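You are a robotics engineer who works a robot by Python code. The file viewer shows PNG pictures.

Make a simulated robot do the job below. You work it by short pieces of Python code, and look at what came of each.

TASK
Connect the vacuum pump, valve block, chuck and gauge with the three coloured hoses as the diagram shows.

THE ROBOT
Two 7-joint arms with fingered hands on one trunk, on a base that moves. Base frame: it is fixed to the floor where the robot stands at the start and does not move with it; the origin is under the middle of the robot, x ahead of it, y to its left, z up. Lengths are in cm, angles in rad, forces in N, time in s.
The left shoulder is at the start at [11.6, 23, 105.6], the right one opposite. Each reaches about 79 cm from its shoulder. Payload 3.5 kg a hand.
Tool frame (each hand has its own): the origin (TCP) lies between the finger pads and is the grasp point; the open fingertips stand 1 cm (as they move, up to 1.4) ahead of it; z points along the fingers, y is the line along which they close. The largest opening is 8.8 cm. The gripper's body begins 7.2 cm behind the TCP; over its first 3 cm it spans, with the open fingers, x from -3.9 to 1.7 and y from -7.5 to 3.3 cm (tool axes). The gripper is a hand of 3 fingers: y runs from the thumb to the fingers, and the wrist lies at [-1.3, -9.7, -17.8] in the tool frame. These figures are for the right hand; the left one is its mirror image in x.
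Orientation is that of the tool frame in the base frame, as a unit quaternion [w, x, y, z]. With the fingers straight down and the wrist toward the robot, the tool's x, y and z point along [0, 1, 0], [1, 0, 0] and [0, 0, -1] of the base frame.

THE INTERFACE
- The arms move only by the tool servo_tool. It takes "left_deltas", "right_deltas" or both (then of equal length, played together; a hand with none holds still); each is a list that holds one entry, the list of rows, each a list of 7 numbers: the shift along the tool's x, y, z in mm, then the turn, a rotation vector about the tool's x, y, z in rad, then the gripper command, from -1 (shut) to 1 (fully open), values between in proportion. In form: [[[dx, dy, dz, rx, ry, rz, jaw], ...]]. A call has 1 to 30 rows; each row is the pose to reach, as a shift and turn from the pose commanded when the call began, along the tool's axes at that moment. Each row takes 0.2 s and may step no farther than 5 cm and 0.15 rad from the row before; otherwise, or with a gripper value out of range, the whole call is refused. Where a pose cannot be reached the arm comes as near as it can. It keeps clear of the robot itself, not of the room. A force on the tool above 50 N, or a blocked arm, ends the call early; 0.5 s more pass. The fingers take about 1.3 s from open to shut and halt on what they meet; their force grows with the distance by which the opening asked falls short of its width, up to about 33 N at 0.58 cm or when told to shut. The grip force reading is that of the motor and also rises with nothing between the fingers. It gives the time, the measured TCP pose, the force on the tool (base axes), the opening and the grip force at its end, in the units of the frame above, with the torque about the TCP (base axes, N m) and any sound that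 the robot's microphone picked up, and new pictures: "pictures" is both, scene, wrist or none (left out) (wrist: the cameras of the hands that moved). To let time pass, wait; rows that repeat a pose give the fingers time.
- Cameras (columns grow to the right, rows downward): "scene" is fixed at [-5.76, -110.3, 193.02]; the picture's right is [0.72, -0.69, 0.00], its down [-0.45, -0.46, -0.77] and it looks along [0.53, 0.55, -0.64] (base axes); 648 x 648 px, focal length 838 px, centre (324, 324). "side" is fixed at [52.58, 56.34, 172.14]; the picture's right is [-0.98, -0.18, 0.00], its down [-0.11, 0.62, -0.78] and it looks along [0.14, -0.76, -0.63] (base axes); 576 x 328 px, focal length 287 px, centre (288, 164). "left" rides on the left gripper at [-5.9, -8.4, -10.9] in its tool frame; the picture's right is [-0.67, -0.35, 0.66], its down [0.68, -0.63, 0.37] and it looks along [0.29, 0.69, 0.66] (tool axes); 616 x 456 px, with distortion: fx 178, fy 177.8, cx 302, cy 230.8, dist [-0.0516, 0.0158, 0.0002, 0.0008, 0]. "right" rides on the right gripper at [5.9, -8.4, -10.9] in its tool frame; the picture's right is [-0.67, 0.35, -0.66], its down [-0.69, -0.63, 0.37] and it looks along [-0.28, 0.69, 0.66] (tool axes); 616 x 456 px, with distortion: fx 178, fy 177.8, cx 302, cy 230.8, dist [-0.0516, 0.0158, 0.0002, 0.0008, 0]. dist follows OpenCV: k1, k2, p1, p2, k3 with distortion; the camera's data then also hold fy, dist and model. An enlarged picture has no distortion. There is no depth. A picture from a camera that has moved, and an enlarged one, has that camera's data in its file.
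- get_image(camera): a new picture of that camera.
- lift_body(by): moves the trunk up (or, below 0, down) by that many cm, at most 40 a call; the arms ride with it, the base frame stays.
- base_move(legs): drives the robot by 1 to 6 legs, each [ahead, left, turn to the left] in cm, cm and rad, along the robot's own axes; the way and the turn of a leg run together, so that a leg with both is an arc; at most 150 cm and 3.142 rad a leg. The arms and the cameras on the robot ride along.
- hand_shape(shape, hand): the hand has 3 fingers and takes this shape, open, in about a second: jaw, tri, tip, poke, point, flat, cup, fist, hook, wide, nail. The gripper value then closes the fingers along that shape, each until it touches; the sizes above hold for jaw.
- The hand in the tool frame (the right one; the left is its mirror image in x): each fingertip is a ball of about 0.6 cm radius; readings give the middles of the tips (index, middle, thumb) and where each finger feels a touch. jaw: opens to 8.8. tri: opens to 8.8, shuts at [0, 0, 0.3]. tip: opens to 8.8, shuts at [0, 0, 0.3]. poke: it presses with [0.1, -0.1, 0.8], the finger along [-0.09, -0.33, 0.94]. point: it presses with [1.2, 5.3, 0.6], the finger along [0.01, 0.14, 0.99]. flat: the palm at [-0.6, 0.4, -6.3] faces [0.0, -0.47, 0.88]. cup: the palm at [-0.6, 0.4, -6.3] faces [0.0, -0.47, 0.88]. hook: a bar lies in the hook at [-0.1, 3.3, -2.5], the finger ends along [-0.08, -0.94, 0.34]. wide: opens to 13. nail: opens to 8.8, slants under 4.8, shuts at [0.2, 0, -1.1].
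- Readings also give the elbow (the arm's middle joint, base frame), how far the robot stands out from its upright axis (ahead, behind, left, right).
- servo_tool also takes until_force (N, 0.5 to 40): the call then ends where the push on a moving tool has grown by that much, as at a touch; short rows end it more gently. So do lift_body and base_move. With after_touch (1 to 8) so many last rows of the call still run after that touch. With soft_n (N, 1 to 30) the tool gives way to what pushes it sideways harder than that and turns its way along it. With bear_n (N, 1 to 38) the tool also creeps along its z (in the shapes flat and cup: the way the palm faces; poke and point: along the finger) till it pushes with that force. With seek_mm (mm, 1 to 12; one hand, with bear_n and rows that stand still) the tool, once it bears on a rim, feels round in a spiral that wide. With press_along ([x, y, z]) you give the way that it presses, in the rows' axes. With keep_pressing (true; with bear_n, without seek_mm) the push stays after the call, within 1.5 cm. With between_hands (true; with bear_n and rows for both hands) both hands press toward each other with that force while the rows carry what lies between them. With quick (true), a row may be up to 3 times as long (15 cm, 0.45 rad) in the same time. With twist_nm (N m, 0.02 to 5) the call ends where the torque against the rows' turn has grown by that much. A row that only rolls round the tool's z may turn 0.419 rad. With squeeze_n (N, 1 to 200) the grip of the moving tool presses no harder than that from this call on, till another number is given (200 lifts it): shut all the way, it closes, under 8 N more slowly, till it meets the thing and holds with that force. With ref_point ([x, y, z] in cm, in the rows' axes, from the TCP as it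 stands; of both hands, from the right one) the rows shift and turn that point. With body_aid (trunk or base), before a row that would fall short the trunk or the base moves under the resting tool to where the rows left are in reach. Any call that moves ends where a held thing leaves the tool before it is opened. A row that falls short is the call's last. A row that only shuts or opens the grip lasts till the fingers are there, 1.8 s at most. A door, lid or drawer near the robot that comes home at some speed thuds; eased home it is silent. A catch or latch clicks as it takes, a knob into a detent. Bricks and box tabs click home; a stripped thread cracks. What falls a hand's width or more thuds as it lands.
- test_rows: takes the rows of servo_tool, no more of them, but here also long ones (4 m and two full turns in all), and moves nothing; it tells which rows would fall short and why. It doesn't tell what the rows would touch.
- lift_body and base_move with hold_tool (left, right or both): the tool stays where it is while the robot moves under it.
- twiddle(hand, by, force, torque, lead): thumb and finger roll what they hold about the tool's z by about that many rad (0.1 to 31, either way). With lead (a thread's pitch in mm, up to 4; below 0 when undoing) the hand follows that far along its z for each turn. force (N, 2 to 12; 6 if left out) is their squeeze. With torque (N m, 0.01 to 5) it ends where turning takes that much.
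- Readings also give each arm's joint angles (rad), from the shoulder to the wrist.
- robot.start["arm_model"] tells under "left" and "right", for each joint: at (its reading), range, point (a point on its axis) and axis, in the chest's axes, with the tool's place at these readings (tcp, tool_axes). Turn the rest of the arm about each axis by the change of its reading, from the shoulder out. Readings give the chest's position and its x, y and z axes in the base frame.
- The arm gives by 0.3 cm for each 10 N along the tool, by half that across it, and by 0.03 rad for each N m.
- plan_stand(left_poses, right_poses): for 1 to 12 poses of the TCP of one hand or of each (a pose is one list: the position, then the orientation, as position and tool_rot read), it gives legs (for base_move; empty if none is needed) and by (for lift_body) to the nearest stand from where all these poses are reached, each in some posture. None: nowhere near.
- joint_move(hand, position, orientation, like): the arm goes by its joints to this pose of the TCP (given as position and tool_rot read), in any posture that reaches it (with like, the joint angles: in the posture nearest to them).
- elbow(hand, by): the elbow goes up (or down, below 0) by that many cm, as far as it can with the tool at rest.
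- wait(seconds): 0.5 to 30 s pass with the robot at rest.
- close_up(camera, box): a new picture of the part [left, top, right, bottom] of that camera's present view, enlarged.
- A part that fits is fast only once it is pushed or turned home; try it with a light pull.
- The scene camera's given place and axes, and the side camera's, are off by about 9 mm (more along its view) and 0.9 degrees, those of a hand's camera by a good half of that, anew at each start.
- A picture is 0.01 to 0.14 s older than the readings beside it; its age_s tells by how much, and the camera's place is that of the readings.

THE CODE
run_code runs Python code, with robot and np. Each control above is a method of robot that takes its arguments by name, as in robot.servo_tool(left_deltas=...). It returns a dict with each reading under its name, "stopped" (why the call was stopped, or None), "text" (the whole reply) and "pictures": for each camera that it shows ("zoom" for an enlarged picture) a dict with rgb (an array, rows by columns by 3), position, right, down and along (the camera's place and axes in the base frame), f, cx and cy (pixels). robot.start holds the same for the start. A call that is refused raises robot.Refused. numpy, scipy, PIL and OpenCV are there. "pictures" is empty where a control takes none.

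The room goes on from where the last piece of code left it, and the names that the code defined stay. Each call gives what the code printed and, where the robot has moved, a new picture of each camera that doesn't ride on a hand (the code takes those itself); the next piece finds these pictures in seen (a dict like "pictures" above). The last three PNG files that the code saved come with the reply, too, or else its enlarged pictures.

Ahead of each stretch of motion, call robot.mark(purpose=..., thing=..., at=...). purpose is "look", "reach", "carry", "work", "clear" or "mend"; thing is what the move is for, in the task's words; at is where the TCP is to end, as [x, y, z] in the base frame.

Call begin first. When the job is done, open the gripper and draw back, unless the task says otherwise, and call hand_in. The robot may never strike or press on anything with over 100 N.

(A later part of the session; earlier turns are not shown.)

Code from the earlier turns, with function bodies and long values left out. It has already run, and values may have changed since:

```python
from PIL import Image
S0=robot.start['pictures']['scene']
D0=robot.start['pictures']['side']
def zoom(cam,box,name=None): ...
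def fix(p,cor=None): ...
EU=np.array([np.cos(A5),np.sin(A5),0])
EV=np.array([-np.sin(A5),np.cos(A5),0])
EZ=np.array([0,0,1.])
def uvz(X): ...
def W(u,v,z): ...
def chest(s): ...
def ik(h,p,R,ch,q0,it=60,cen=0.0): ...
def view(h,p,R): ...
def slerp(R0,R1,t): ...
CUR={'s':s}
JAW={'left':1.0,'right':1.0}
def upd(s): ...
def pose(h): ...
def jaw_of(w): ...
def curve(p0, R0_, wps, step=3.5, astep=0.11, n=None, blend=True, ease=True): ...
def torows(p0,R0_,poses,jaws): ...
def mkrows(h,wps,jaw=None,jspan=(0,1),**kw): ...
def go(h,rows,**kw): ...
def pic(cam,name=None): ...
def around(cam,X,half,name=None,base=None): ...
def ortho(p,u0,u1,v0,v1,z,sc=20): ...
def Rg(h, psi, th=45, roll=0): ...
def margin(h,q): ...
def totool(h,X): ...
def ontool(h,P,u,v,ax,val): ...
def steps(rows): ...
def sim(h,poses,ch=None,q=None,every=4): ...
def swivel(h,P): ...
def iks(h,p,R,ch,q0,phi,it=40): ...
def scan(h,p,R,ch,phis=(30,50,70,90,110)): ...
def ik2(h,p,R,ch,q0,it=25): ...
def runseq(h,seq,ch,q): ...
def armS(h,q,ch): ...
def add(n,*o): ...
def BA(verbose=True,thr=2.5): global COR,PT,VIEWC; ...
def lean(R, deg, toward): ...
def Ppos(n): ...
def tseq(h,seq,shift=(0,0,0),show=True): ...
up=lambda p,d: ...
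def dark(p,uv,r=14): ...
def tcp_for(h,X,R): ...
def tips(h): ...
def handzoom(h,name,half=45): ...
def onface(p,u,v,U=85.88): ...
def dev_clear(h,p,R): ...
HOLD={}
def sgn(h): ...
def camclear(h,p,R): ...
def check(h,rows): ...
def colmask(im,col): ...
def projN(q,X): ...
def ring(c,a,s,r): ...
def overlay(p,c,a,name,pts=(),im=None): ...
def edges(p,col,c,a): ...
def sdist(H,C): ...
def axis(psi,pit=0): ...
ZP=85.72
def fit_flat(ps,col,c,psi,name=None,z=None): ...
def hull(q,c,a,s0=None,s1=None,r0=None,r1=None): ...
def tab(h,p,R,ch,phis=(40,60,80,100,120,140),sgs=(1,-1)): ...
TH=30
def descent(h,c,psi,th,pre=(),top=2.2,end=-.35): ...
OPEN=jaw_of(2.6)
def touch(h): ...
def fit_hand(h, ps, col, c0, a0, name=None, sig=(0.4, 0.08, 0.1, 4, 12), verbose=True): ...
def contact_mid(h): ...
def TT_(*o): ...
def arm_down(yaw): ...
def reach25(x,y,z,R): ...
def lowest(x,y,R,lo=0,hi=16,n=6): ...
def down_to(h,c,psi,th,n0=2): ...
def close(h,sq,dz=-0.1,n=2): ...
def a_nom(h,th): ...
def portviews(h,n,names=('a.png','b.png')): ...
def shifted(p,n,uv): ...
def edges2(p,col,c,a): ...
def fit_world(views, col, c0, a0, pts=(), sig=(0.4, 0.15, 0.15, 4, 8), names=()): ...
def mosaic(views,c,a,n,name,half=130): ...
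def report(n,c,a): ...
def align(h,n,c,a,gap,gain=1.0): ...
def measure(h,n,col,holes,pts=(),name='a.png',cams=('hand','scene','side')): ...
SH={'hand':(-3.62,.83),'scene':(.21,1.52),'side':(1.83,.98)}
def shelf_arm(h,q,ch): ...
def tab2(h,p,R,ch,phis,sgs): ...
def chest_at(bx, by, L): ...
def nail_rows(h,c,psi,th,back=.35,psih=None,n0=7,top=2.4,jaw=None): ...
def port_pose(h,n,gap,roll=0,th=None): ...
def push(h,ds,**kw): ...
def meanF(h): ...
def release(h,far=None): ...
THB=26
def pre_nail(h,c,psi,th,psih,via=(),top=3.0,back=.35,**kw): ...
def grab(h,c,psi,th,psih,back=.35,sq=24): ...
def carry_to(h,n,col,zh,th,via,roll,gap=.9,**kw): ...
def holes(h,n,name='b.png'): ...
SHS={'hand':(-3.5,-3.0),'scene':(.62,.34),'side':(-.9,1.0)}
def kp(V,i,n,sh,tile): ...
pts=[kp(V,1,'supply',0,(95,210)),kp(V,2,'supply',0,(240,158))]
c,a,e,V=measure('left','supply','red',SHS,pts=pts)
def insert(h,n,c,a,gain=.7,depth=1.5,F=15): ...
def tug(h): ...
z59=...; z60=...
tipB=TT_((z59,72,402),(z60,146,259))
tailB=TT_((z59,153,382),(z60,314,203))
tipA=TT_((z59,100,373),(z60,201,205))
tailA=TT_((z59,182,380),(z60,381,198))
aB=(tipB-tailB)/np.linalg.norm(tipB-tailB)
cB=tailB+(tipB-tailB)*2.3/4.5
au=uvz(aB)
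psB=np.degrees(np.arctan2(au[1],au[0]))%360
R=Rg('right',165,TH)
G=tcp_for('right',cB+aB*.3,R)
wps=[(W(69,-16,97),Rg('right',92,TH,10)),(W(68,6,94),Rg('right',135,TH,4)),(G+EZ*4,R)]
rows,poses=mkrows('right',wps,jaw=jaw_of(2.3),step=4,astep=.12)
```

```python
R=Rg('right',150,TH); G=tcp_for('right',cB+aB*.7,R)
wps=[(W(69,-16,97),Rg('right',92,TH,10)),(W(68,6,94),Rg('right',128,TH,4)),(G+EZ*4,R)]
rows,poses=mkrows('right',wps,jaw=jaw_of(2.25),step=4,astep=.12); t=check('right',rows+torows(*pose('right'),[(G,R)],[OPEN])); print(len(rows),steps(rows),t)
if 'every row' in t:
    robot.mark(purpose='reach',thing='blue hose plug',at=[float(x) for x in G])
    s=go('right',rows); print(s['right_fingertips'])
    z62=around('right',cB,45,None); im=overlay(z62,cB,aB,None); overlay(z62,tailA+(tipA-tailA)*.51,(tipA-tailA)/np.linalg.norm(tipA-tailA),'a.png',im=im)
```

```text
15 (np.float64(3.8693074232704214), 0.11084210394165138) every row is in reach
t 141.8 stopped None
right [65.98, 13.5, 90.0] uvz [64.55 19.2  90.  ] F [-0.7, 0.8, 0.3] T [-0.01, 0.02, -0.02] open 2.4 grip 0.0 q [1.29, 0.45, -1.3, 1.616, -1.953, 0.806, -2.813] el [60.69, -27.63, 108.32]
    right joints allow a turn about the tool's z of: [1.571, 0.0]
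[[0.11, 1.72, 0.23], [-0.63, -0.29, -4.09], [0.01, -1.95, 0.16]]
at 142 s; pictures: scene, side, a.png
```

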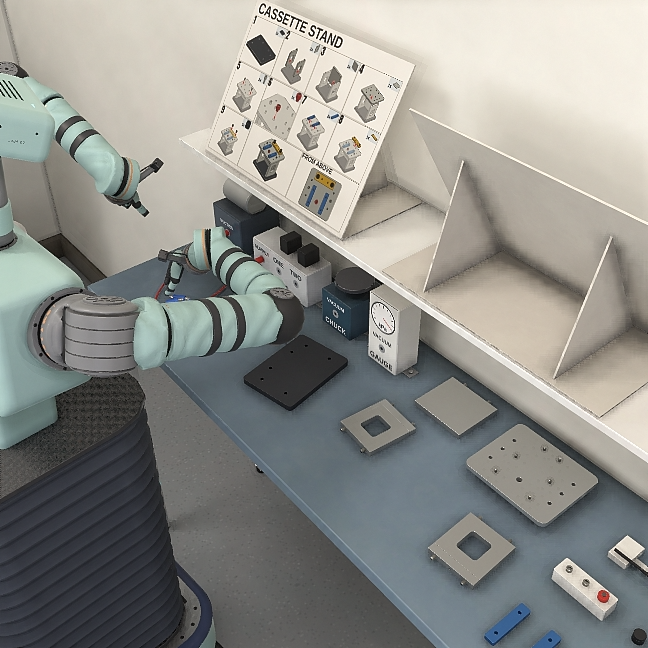

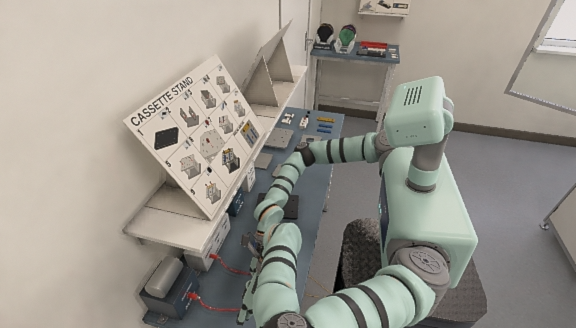

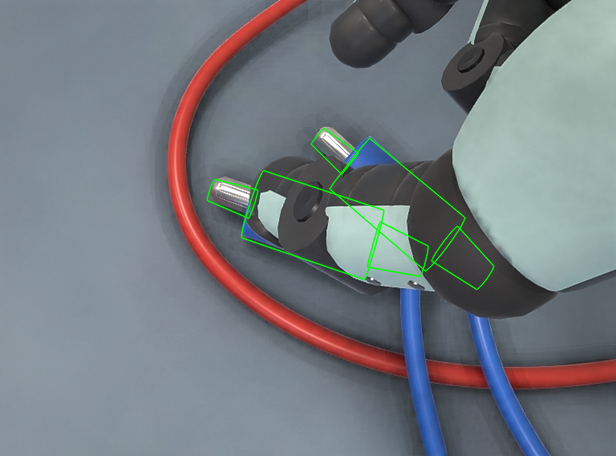

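```python
nB=np.cross(aB,EZ); nB/=np.linalg.norm(nB); print(uvz(nB))
R=Rg('right',151,TH); tgt=cB+aB*.75; tgt[2]=85.8; G=tgt-R@np.array([.05,-.12,.22])-nB*.2
p0,R0_=pose('right'); dn=[(G+EZ*d,R) for d in(3,2,1.3,.9,.6,.4,.2,.05,-.1,-.25)]
s=go('right',torows(p0,R0_,dn,[JAW['right']]*len(dn)),until_force=2.5); print(tips('right')[[0,2]])
z63=around('right',cB,45,'a.png')
```

```text
[0.42 0.91 0.  ]
t 144.9 stopped stopped in row 10 (right hand): the force on the tool changed by as much as was asked; the commanded pose now lies on the row's line, as far along as the tool got
right [65.64, 13.32, 86.12] uvz [64.23 18.99 86.12] F [-1.1, -0.2, 0.6] T [0.01, -0.01, 0.02] open 2.34 grip 0.1 q [1.227, 0.421, -1.337, 1.552, -1.936, 0.747, -2.889] el [59.88, -27.77, 106.21]
    right joints allow a turn about the tool's z of: [2.443, 0.0]
    stopped in row 10 (right hand): the force on the tool changed by as much as was asked; the commanded pose now lies on the row's line, as far along as the tool got
[[64.89 20.59 85.98]
 [63.22 17.43 85.89]]
at 145 s; pictures: scene, side, a.png
```

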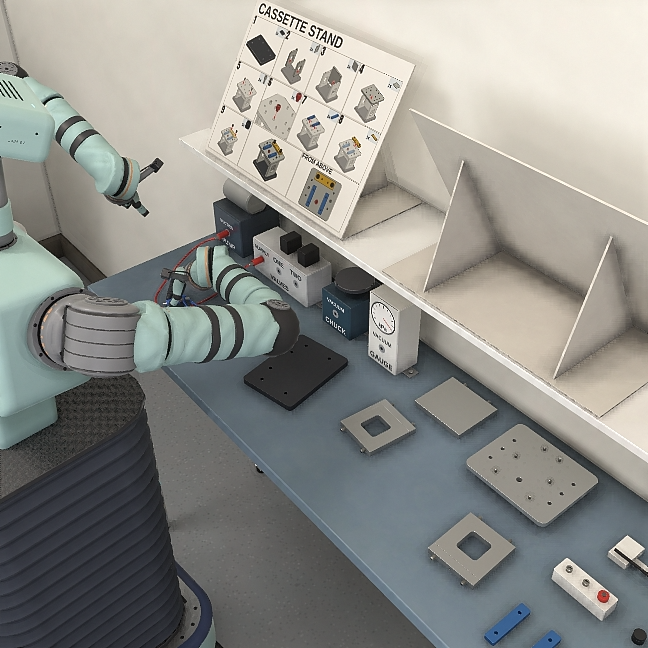

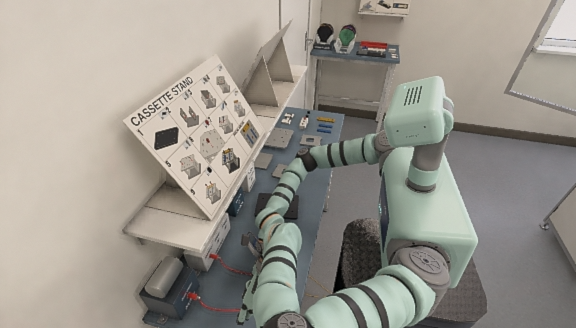

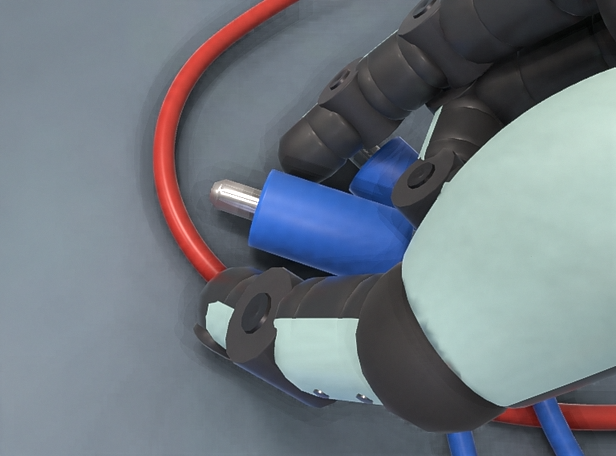

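```python
s=close('right',9,dz=-.05,n=4)
p0,R0_=pose('right')
robot.mark(purpose='carry',thing='blue hose plug, off the other one',at=[float(x) for x in W(63.5,9.5,86.2)])
s=go('right',torows(p0,R0_,[(p0+EZ*d-EV*d*.3,R0_) for d in(.3,1,1.8,2.2)],[-1]*4)); print(s['right_fingertips'])
z64=around('right',cB+EZ,55,'a.png')
```

```text
t 146.8 stopped None
right [65.7, 13.35, 86.09] uvz [64.29 19.03 86.09] F [0.6, -0.2, 1.5] T [-0.01, 0.02, -0.02] open 0.66 grip 3.6 q [1.225, 0.422, -1.337, 1.553, -1.934, 0.747, -2.89] el [59.83, -27.27, 106.14]
    left_mean force: [-0.05, -0.04, 0.21]
    right_mean force: [0.36, -0.38, 1.87]
    right_touch: [[-0.01, 0.75, 0.4], -, [0.0, -0.8, 0.41]]
    right joints allow a turn about the tool's z of: [2.443, 0.0]
[[-0.06, 0.99, 0.37], [-0.71, -0.3, -4.56], [0.15, -1.19, 0.2]] [[64.65 19.95 85.74]
 [63.51 18.1  85.99]]
t 148.1 stopped None
right [65.69, 12.59, 88.31] uvz [64.34 18.27 88.31] F [-0.4, -0.4, 0.4] T [-0.01, -0.02, 0.01] open 0.65 grip 4.1 q [1.257, 0.463, -1.321, 1.614, -1.936, 0.773, -2.855] el [60.21, -28.54, 107.52]
    right_touch: [[0.0, 0.65, 0.36], -, [0.06, -0.66, 0.36]]
    right joints allow a turn about the tool's z of: [2.618, 0.0]
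[[-0.06, 0.99, 0.37], [-0.69, -0.32, -4.81], [-0.05, -1.13, 0.32]]
at 148 s; pictures: scene, side, a.png
```

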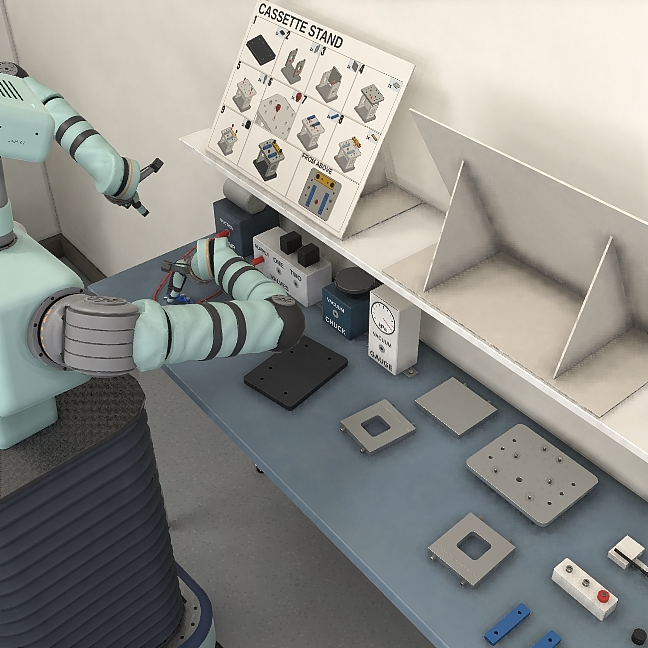

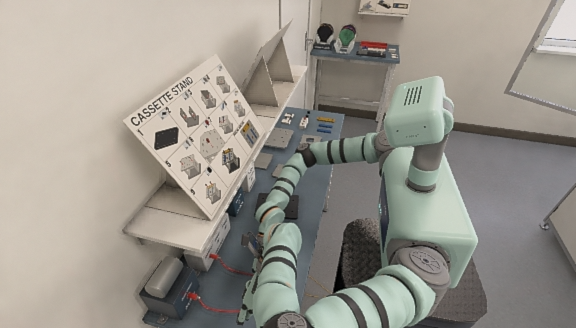

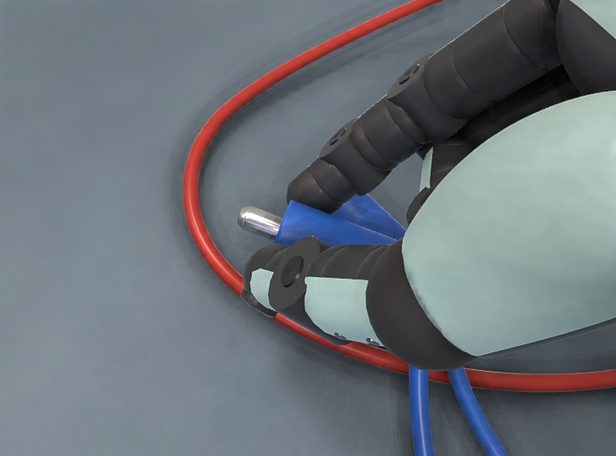

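```python
p0,R0_=pose('right'); R=Rg('right',138,TH); Gt=W(63.3,8.8,86.15)
poses,_=curve(p0,R0_,[(Gt+EZ*1.8+EV*1.5,R),(Gt+EZ*.1,R)],step=2.2)
poses2=[(Gt,R),(Gt,R),(Gt+EZ*1.0,R),(Gt+EZ*2.6,R),(Gt+EZ*3.6+EV*.8,R)]
rows=torows(p0,R0_,poses+poses2,[-1]*(len(poses)+1)+[OPEN]*4); t=check('right',rows); print(t)
if 'every row' in t:
    robot.mark(purpose='carry',thing='blue hose plug, off the other one',at=[float(x) for x in Gt])
    s=go('right',rows)
    p65=pic('right'); z65=around('right',W(66,15,ZP),75,'a.png',p65)
    Image.fromarray(ortho(p65,54,88,-10,30,85.6,sc=16)).save('b.png')
```

```text
every row is in reach
t 151.9 stopped None
right [63.77, 4.1, 89.67] uvz [63.17  9.64 89.67] F [0.1, 0.2, 0.2] T [0.0, -0.01, -0.04] open 2.81 grip 0.0 q [1.138, 0.771, -1.279, 2.011, -2.307, 0.805, -2.407] el [57.12, -37.69, 107.88]
    right joints allow a turn about the tool's z of: [6.283, -0.175]
at 152 s; pictures: scene, side, a.png, b.png
```

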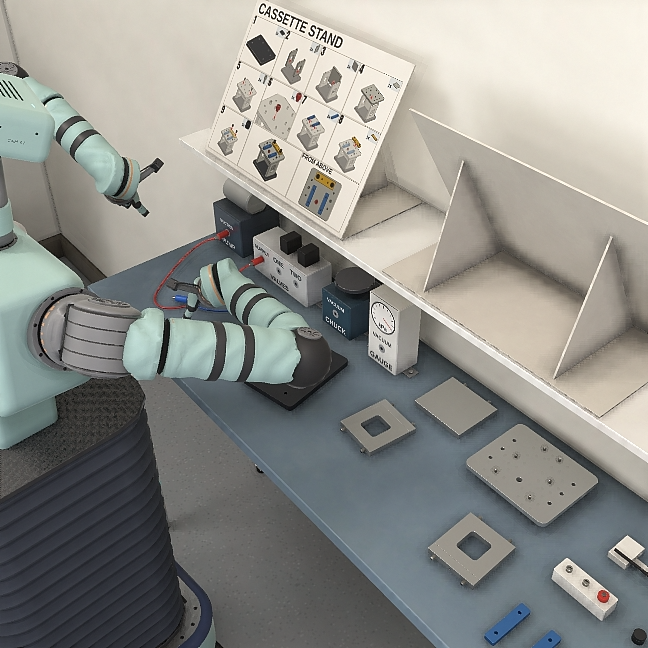

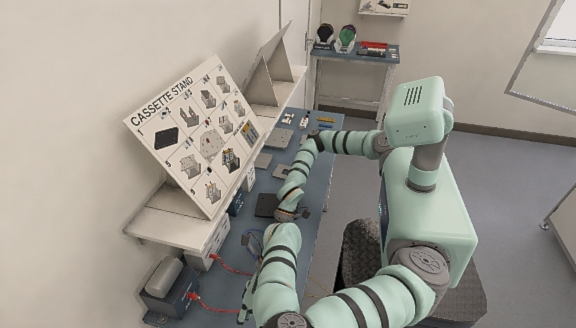

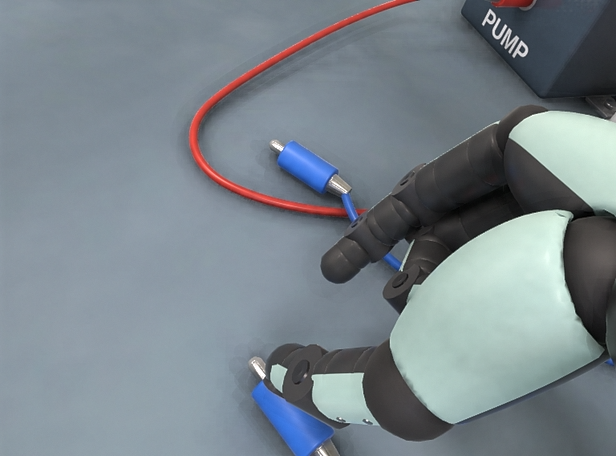

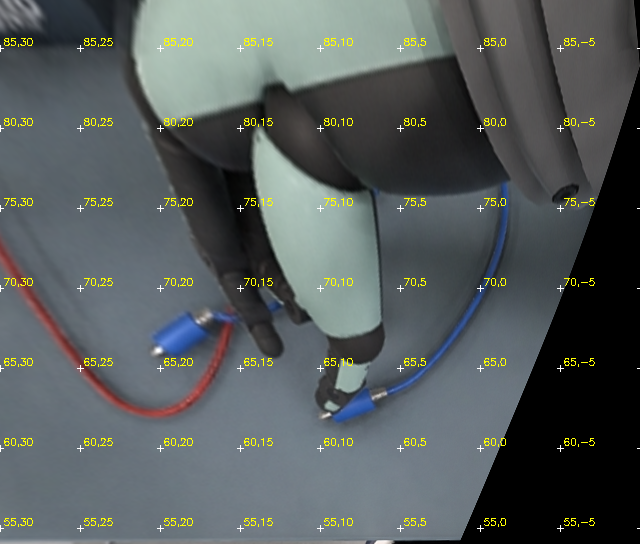

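```python
cA,psA=fit_flat([z65],'blue',W(67.1,18.9,ZP),128)
robot.mark(purpose='reach',thing='blue hose plug',at=[float(x) for x in cA])
s=upd(robot.hand_shape(shape='nail',hand='right')); JAW['right']=1.0
THB=25
rows,G,R,ok=pre_nail('right',cA,psA,THB,psA,top=3.2,step=2.0,astep=.08)
if ok:
    s=go('right',rows); print(s['right_fingertips'])
    z66=around('right',cA,45,None); cA,psA=fit_flat([z66],'blue',cA,psA,'a.png')
    HOLD['right']=(np.array([.45,-.1,-1.0]),a_nom('right',THB))
    for ro in(10,20):
        tseq('right',[('A',G,R),('up',G+EZ*4,R),('mid',W(72,6,92),Rg('right',60,THB,22)),('pre',*port_pose('right','chuck',4,ro+4,THB)),('chuck',*port_pose('right','chuck',-1.2,ro,THB))]); print(camclear('right',*port_pose('right','chuck',-.9,ro,THB)))
```

```text
fit blue [66.97 18.51 85.72] psi 125.0 med res 0.73
7 every row is in reach
t 155.0 stopped None
right [68.45, 12.81, 87.92] uvz [67.07 18.73 87.92] F [0.5, -0.1, 0.3] T [-0.02, -0.02, 0.01] open 3.06 grip 5.7 q [1.197, 0.429, -1.285, 1.74, -2.702, 1.031, -2.131] el [59.61, -28.24, 105.76]
    right joints allow a turn about the tool's z of: [2.443, -0.524]
[[0.08, 1.91, -1.14], [-0.71, -0.32, -3.99], [0.11, -2.29, -1.18]]
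fit blue [66.99 18.57 85.72] psi 125.0 med res 0.55
   right ['A', 'up', 'mid', 'pre', 'chuck'] -> every row is in reach
{'chuck': 3.2, 'knobs': 4.6, 'shelf': 4.7}
   right ['A', 'up', 'mid', 'pre', 'chuck'] -> every row is in reach
{'chuck': 3.2, 'shelf': 3.8}
at 155 s; pictures: scene, side, a.png
```

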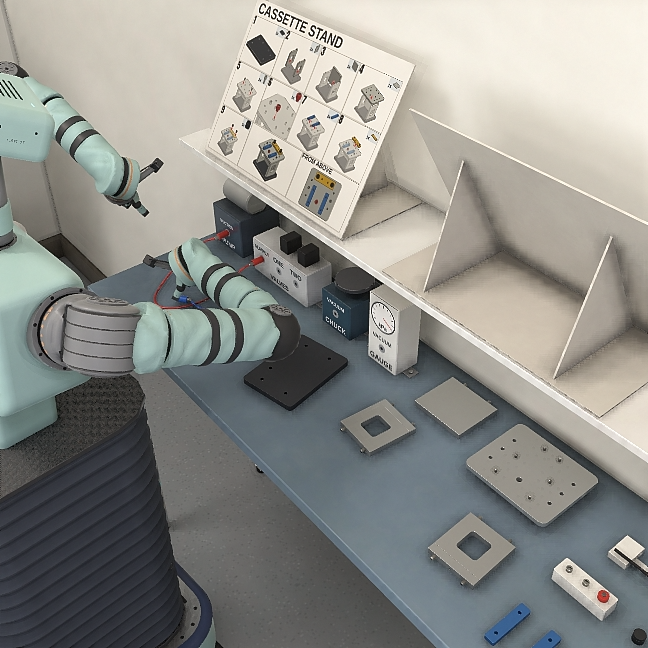

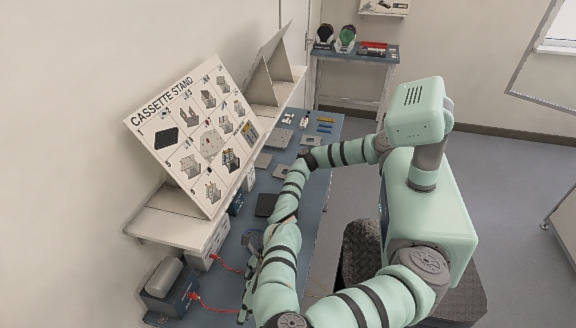

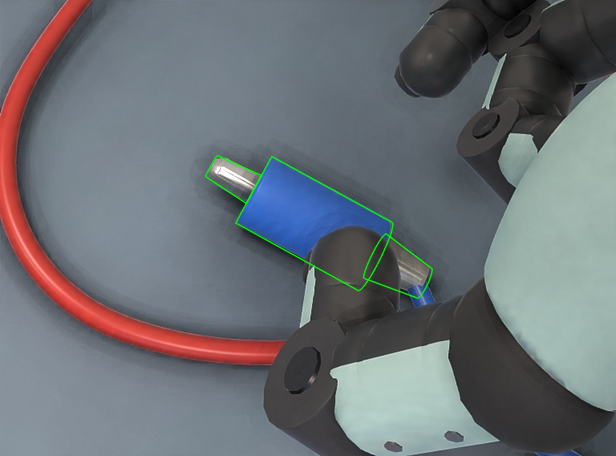

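```python
def grab(h,c,psi,th,psih,back=.35,sq=24,jaw=None,side=0.):
    R=Rg(h,psih,th); rows,G,R=nail_rows(h,c+R[:,1]*side,psi,th,back=back,psih=psih,n0=2,top=2.3,jaw=jaw)
    s=go(h,rows,until_force=2.5); tp=tips(h); print(tp[[0,2]],'mid off',(tp[0]+tp[2])/2-uvz(c-axis(np.radians(psi))*back))
    if tp[[0,2],2].mean()<85.95:
        close(h,sq,dz=-.03,n=3); return True
    return False
ok=grab('right',cA,psA,THB,psA,back=.25,jaw=jaw_of(2.25),side=.2)
z67=around('right',cA,45,'a.png')
```

```text
t 157.5 stopped stopped in row 10 (right hand): the force on the tool changed by as much as was asked; the commanded pose now lies on the row's line, as far along as the tool got
right [68.48, 12.93, 84.64] uvz [67.09 18.85 84.64] F [0.1, -0.8, 1.6] T [-0.01, 0.02, 0.02] open 2.28 grip 0.1 q [1.148, 0.4, -1.311, 1.667, -2.709, 0.963, -2.136] el [58.98, -27.44, 103.98]
    right joints allow a turn about the tool's z of: [2.269, -0.524]
    stopped in row 10 (right hand): the force on the tool changed by as much as was asked; the commanded pose now lies on the row's line, as far along as the tool got
[[68.69 19.71 85.54]
 [65.79 17.56 85.83]] mid off [ 0.11  0.27 -0.03]
t 159.1 stopped None
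right [68.44, 12.93, 84.64] uvz [67.05 18.85 84.64] F [-0.1, 0.0, 0.8] T [-0.01, 0.01, 0.0] open 0.64 grip 23.1 q [1.148, 0.4, -1.311, 1.667, -2.709, 0.963, -2.136] el [58.98, -27.44, 103.98]
    left_mean force: [0.13, 0.06, -0.35]
    right_mean force: [-1.01, 0.15, 0.85]
    right_touch: [[0.29, 0.56, -0.92], -, [0.34, -0.91, -0.93]]
    right joints allow a turn about the tool's z of: [2.269, -0.524]
[[0.33, 0.66, -1.07], [-0.82, -0.32, -4.52], [0.17, -1.37, -1.18]] [[67.69 19.1  85.74]
 [66.14 17.78 85.8 ]]
at 159 s; pictures: scene, side, a.png
```

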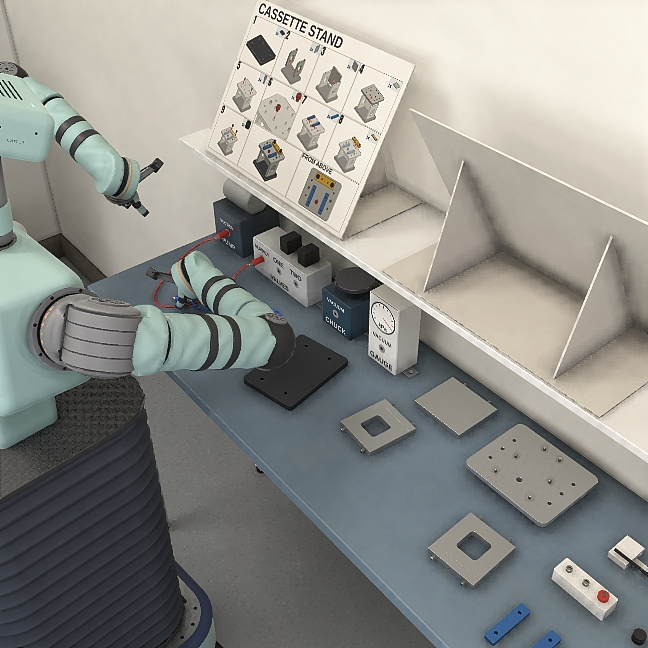

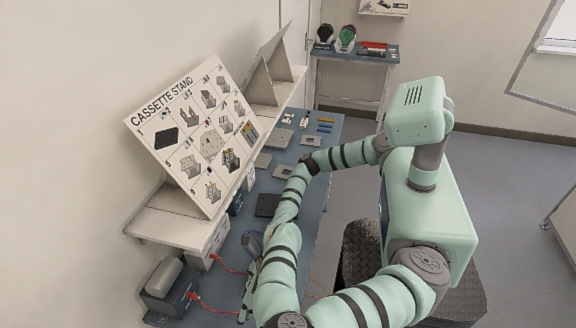

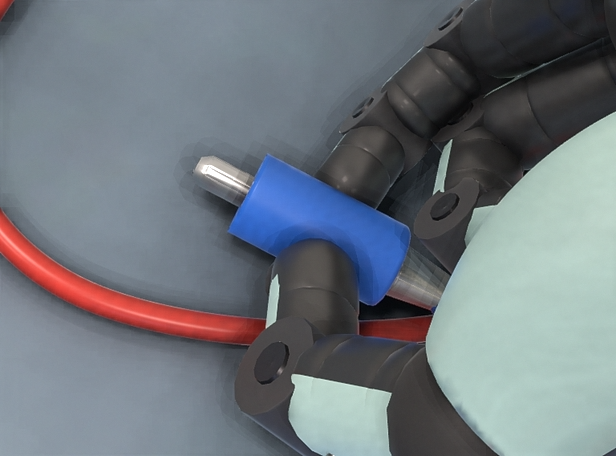

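```python
ROLL=14
via=lambda p0,R0_,P1:[(p0+EZ*3.5,R0_),(W(73,9,90.5),Rg('right',72,THB,22)),(W(77,-4,89.8),Rg('right',22,THB,22))]
rows,ok=carry_to('right','chuck','blue',z67,THB,via,ROLL,step=3,astep=.115)
if ok:
    robot.mark(purpose='carry',thing='blue hose plug to the chuck port',at=[float(x) for x in Ppos('chuck')])
    s=go('right',rows); print('shelf',shelf_arm('right',s['right_joint angles'],chest(s))); SHC=holes('right','chuck')
    c,a,e,V=measure('right','chuck','blue',{k:(0,0) for k in SH})
```

```text
in hand: d(ax,y,w,yaw,pitch) [-0.51  0.05  0.09 -0.56  0.78] c [ 0.09 -0.12 -1.03] a [ 0.9  -0.01  0.43] tilt 25.8 med res 0.62
24 (np.float64(1.980683469625633), 0.1113200877549162) every row is in reach {'chuck': 3.0, 'shelf': 4.2}
t 164.4 stopped None
right [81.93, -16.87, 88.45] uvz [83.09 -9.67 88.45] F [0.1, -0.2, -0.1] T [0.04, 0.0, 0.01] open 0.56 grip 24.4 q [1.58, 0.733, -1.716, 1.623, -2.574, 1.761, -0.478] el [61.46, -33.32, 119.04]
    right_touch: [[0.22, 0.43, -0.88], -, [0.34, -0.83, -1.07]]
    right joints allow a turn about the tool's z of: [4.014, -0.873]
shelf 2.8439322478134406
hand [-4.26  8.29] 30
scene [-0.56  0.77] 143
side [-0.59  2.11] 18
tip-hole (u,v,z) [-0.78 -0.24 -0.16] yaw -4.4 pitch 2.1
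at 170 s; pictures: scene, side, b.png, a.png
```

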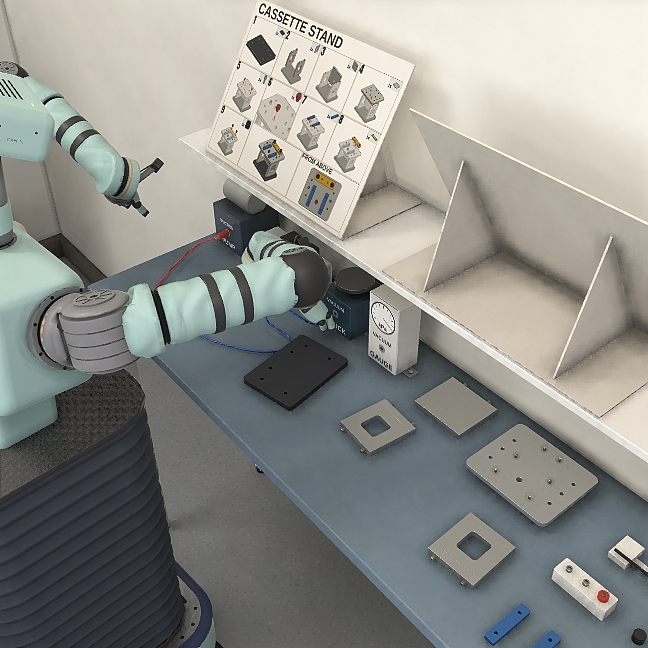

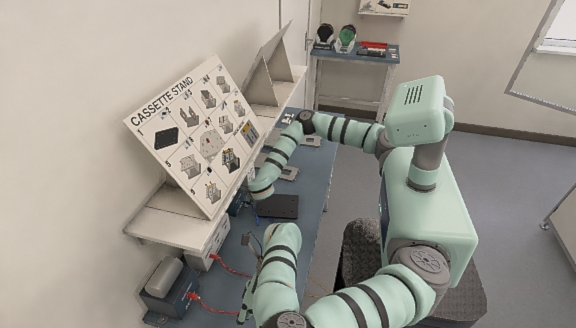

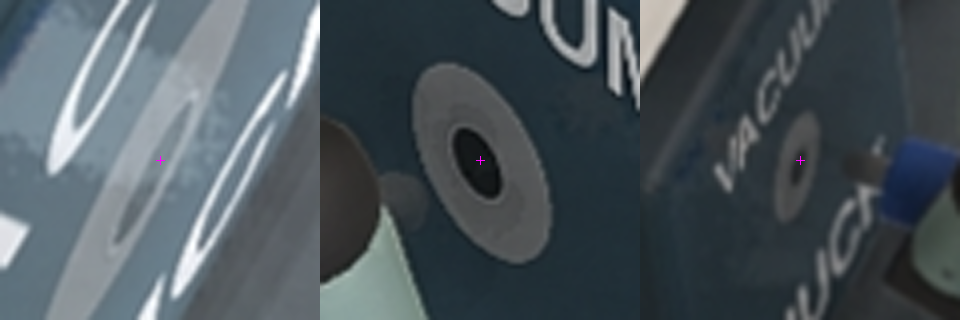

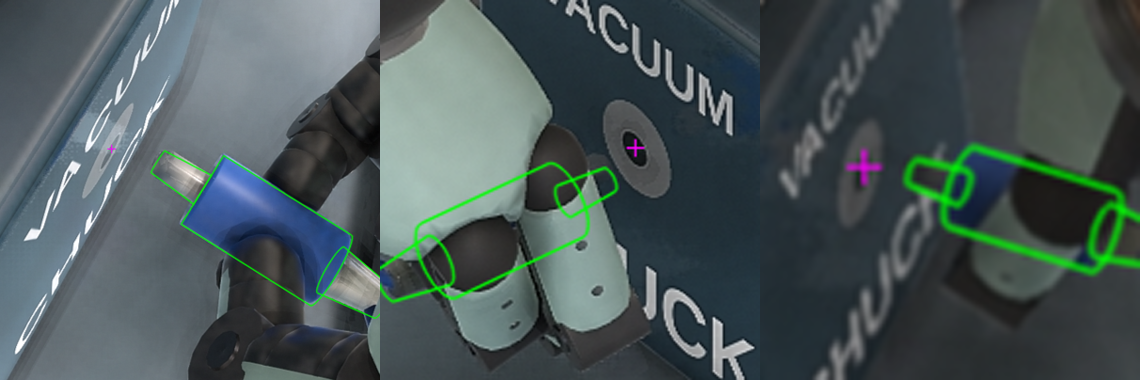

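```python
SHC={'hand':(-2,2.5),'scene':(-.56,.77),'side':(-.6,1.8)}
pts=[kp(V,1,'chuck',0,(81,199)),kp(V,2,'chuck',0,(224,162))]
c,a,e,V=measure('right','chuck','blue',SHC,pts=pts); print(uvz(c),'contact mid',uvz(pose('right')[0]+pose('right')[1]@contact_mid('right')))
```

```text
tip-hole (u,v,z) [-0.75 -0.18  0.2 ] yaw -2.9 pitch 7.2
[83.01 -9.67 89.38] contact mid [82.91 -9.72 89.47]
at 171 s; pictures: a.png
```

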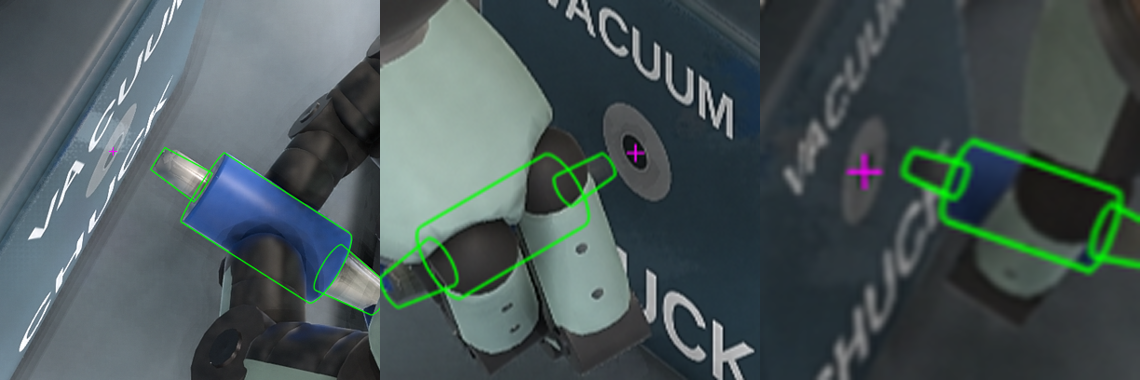

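```python
p1,R1=align('right','chuck',c,a,-1.0,.65); q,_=ik('right',p1,R1,chest(CUR['s']),CUR['s']['right_joint angles']); print(q,shelf_arm('right',q,chest(CUR['s'])),camclear('right',p1,R1))
if shelf_arm('right',q,chest(CUR['s']))>.8:
    s=insert('right','chuck',c,a,gain=.65,depth=1.55)
    z68=around('scene',PT['chuck']-EU*1.8,54,'b.png',dict(S0)); z69=around('side',PT['chuck']-EU*1.8,27,'c.png',dict(D0))
```

```text
[ 1.57  0.7  -1.7   1.48 -2.47  1.72 -0.64] 1.3593332365283652 {'chuck': 2.7, 'shelf': 3.7}
t 173.7 stopped None
right [83.73, -16.86, 88.71] uvz [84.88 -9.5  88.71] F [-8.5, -0.4, 0.0] T [0.02, -0.07, -0.04] open 0.51 grip 24.5 q [1.583, 0.702, -1.696, 1.482, -2.475, 1.721, -0.637] el [61.63, -32.18, 118.42]
    left_mean force: [0.53, 0.4, -0.34]
    right_mean force: [-8.71, -0.9, 0.1]
    right_touch: [[0.16, 0.51, -0.9], -, [0.12, -0.79, -1.04]]
    right joints allow a turn about the tool's z of: [4.189, -1.047]
    heard: snap
advance [1.26 0.06 0.28] F [-8.6  -1.66  0.1 ]
at 174 s; pictures: scene, side, b.png, c.png
```

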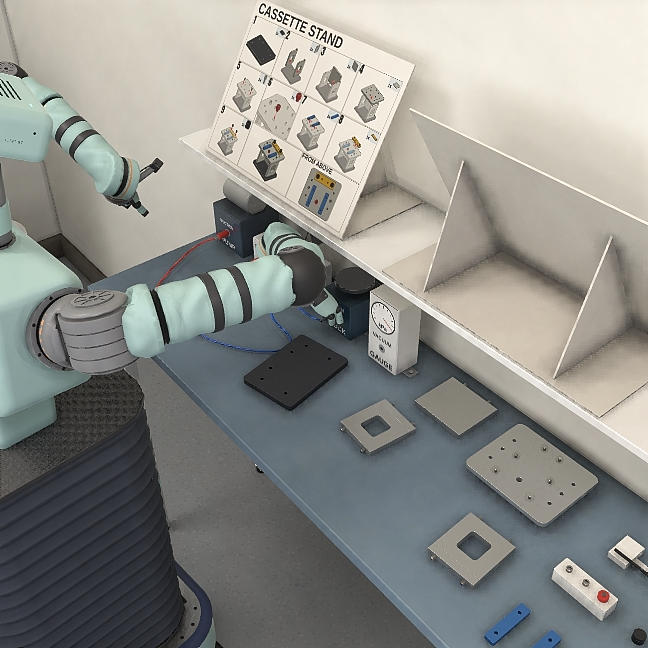

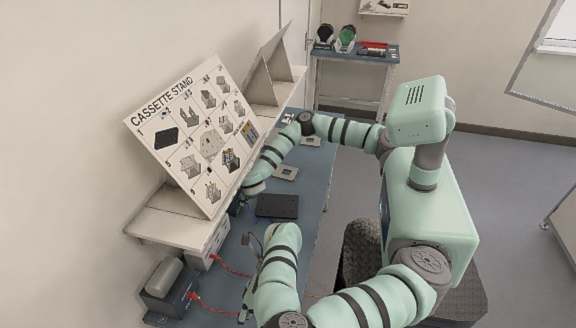

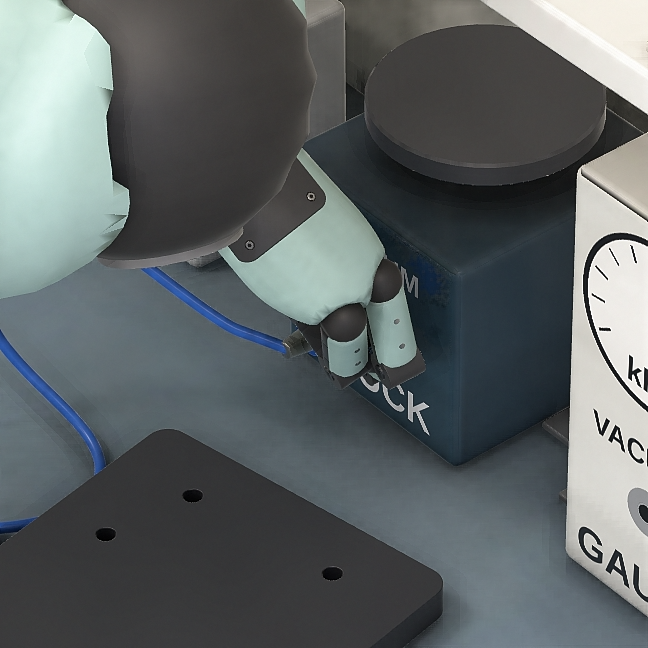

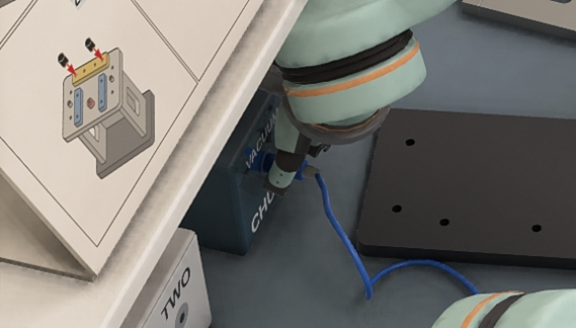

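```python
import inspect
robot.mark(purpose='work',thing='blue hose plug in the chuck (light pull)',at=[float(x) for x in pose('right')[0]-EU*.6])
ok=tug('right'); print(ok)
if ok:
    s=release('right')
    ps=pic('scene'); pd=pic('side')
    Image.fromarray(np.hstack([ortho(ps,52,92,-30,38,85.3,12),ortho(pd,52,92,-30,38,85.3,12)])).save('a.png')
    pr2=pic('right','b.png')
```

```text
t 174.8 stopped None
right [83.6, -16.97, 88.5] uvz [84.76 -9.62 88.5 ] F [3.2, -0.8, -0.1] T [0.01, 0.07, 0.0] open 0.49 grip 24.3 q [1.587, 0.71, -1.698, 1.504, -2.478, 1.728, -0.625] el [61.37, -32.67, 118.86]
    left_mean force: [0.18, 0.07, 0.06]
    right_mean force: [2.55, -0.49, -0.97]
    right_touch: [[0.27, 0.5, -0.91], -, [0.27, -0.93, -0.9]]
    right joints allow a turn about the tool's z of: [4.014, -1.047]
moved [-0.12 -0.12 -0.21] [[0.28, 0.68, -0.97], [-0.69, -0.13, -4.85], [0.13, -1.23, -1.16]]
pull [ 2.58 -0.27 -0.97]
True
t 177.6 stopped None
right [80.05, -16.65, 92.17] uvz [81.2  -9.61 92.17] F [-0.6, 0.2, -0.2] T [0.01, -0.03, 0.01] open 3.28 grip 0.1 q [1.665, 0.796, -1.703, 1.716, -2.47, 1.817, -0.565] el [60.72, -33.8, 121.68]
    right joints allow a turn about the tool's z of: [4.014, -1.047]
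at 178 s; pictures: scene, side, a.png, b.png
```

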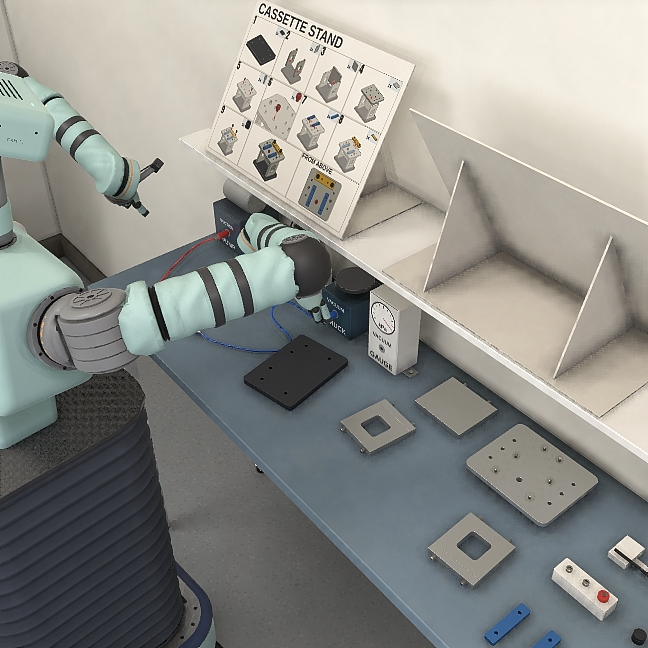

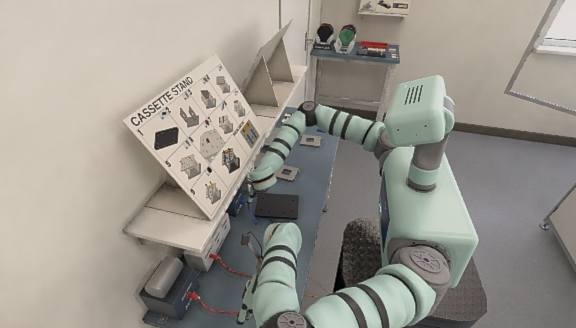

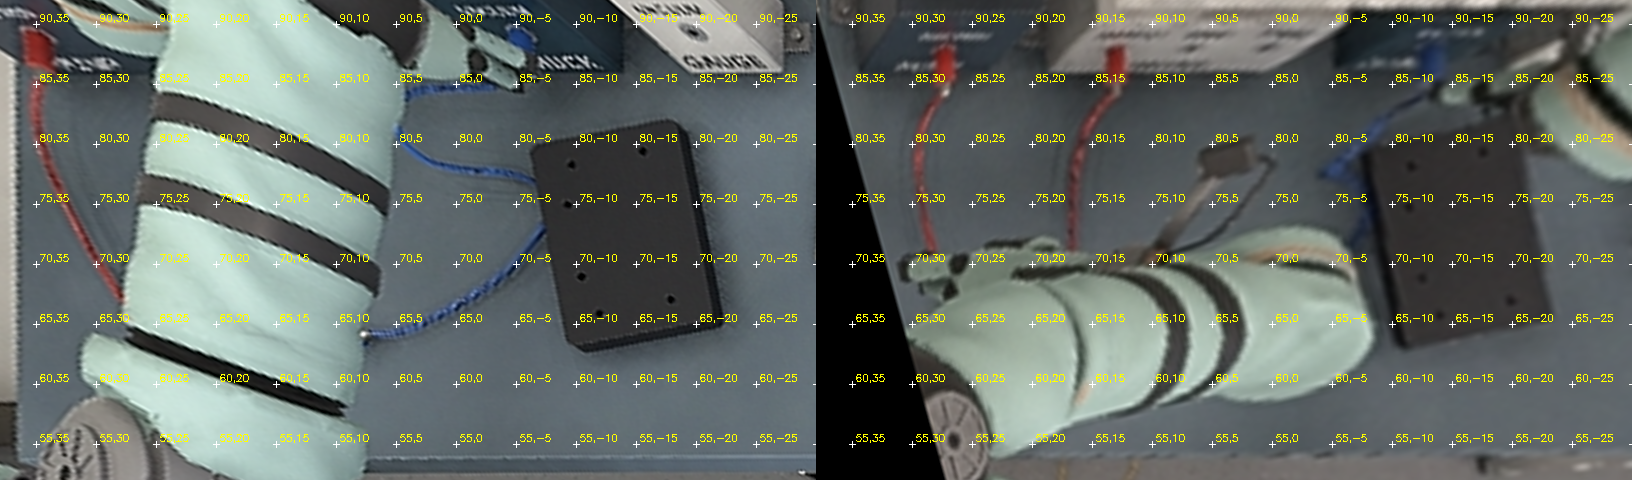

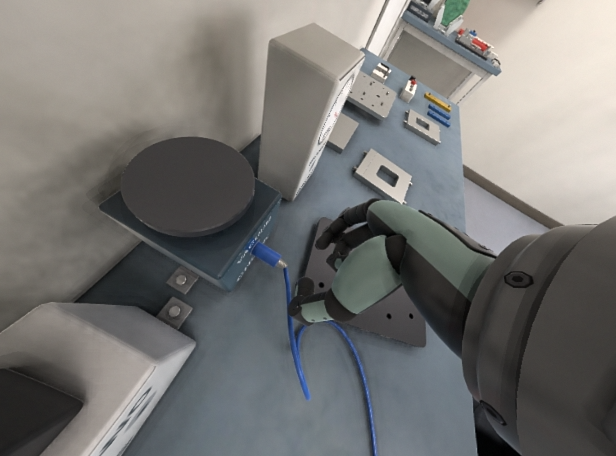

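```python
pl=pic('left','a.png')
Image.fromarray(np.hstack([ortho(pl,52,90,-15,38,85.5,14),ortho(pr2,52,90,-15,38,85.5,14)])).save('b.png')
```

```text
at 178 s; pictures: a.png, b.png
```

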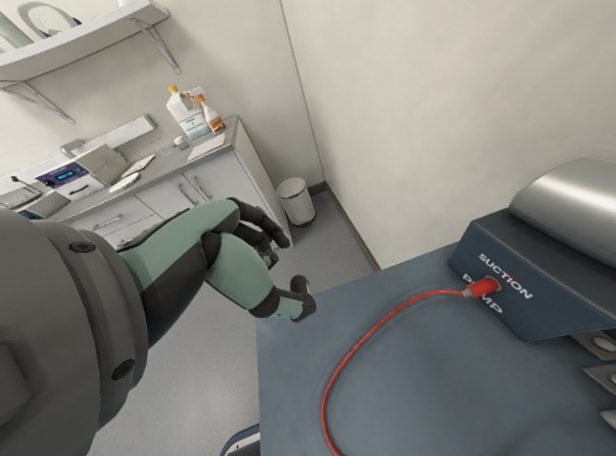

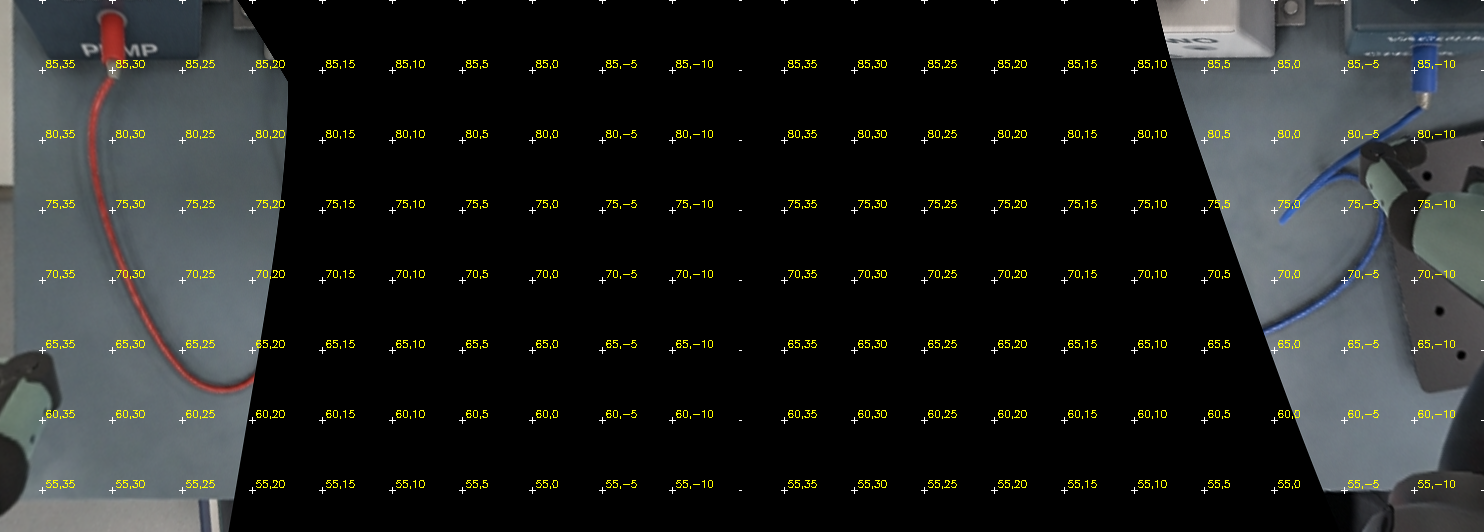

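```python
h='right'
cB=W(63.3,9.2,ZP); psB=103
p0,R0_=pose(h)
psih=100
Rt=Rg(h,psih,THB)
via=[(W(73,-7,95.5),slerp(R0_,Rt,.18)),(W(67,2,95),slerp(R0_,Rt,.65))]
rows,G,R,ok=pre_nail(h,cB,psB,THB,psih,via=via,top=3.2)
print(ok,steps(rows))
_,poses=mkrows(h,via+[(G+EZ*3.2,R)])
for p,Rr in poses: print(uvz(p).round(1),dev_clear(h,p,Rr))
```

```text
18 right hand would fall short: row 14, 15, 16, 17, 18, 19 (row 14: joint 5 at its end (1 is at the shoulder); short by 1.8 cm and 0.087 rad; another posture of the arm reaches the last pose; with body_aid the robot looks for a place from which the rows are in reach)
False (np.float64(2.9897114414370884), 0.10804412800195716)
[80.2 -9.3 92.6] {'shelf': (1.5, 12)}
[78.1 -8.6 93.4] {'shelf': (3.4, 12)}
[75.5 -7.7 94.5] {'shelf': (2.9, 13)}
[73.4 -6.7 95.1] {'shelf': (3.8, 13)}
[72.1 -5.6 95.4] {}
[71.3 -4.4 95.4] {}
[70.5 -3.2 95.3] {}
[69.7 -2.1 95.2] {}
[68.9 -0.9 95.2] {}
[68.1  0.3 95.1] {}
[67.4  1.5 94.8] {}
[66.7  2.7 94.1] {}
[66.  4. 93.] {}
[65.4  5.3 91.8] {}
[64.8  6.6 90.5] {}
[64.1  7.9 89.2] {'table': (3.2, 1)}
[63.6  8.8 88.3] {'table': (2.3, 1)}
[63.4  9.3 87.8] {'table': (1.9, 1)}
at 178 s; pictures: scene, side
```

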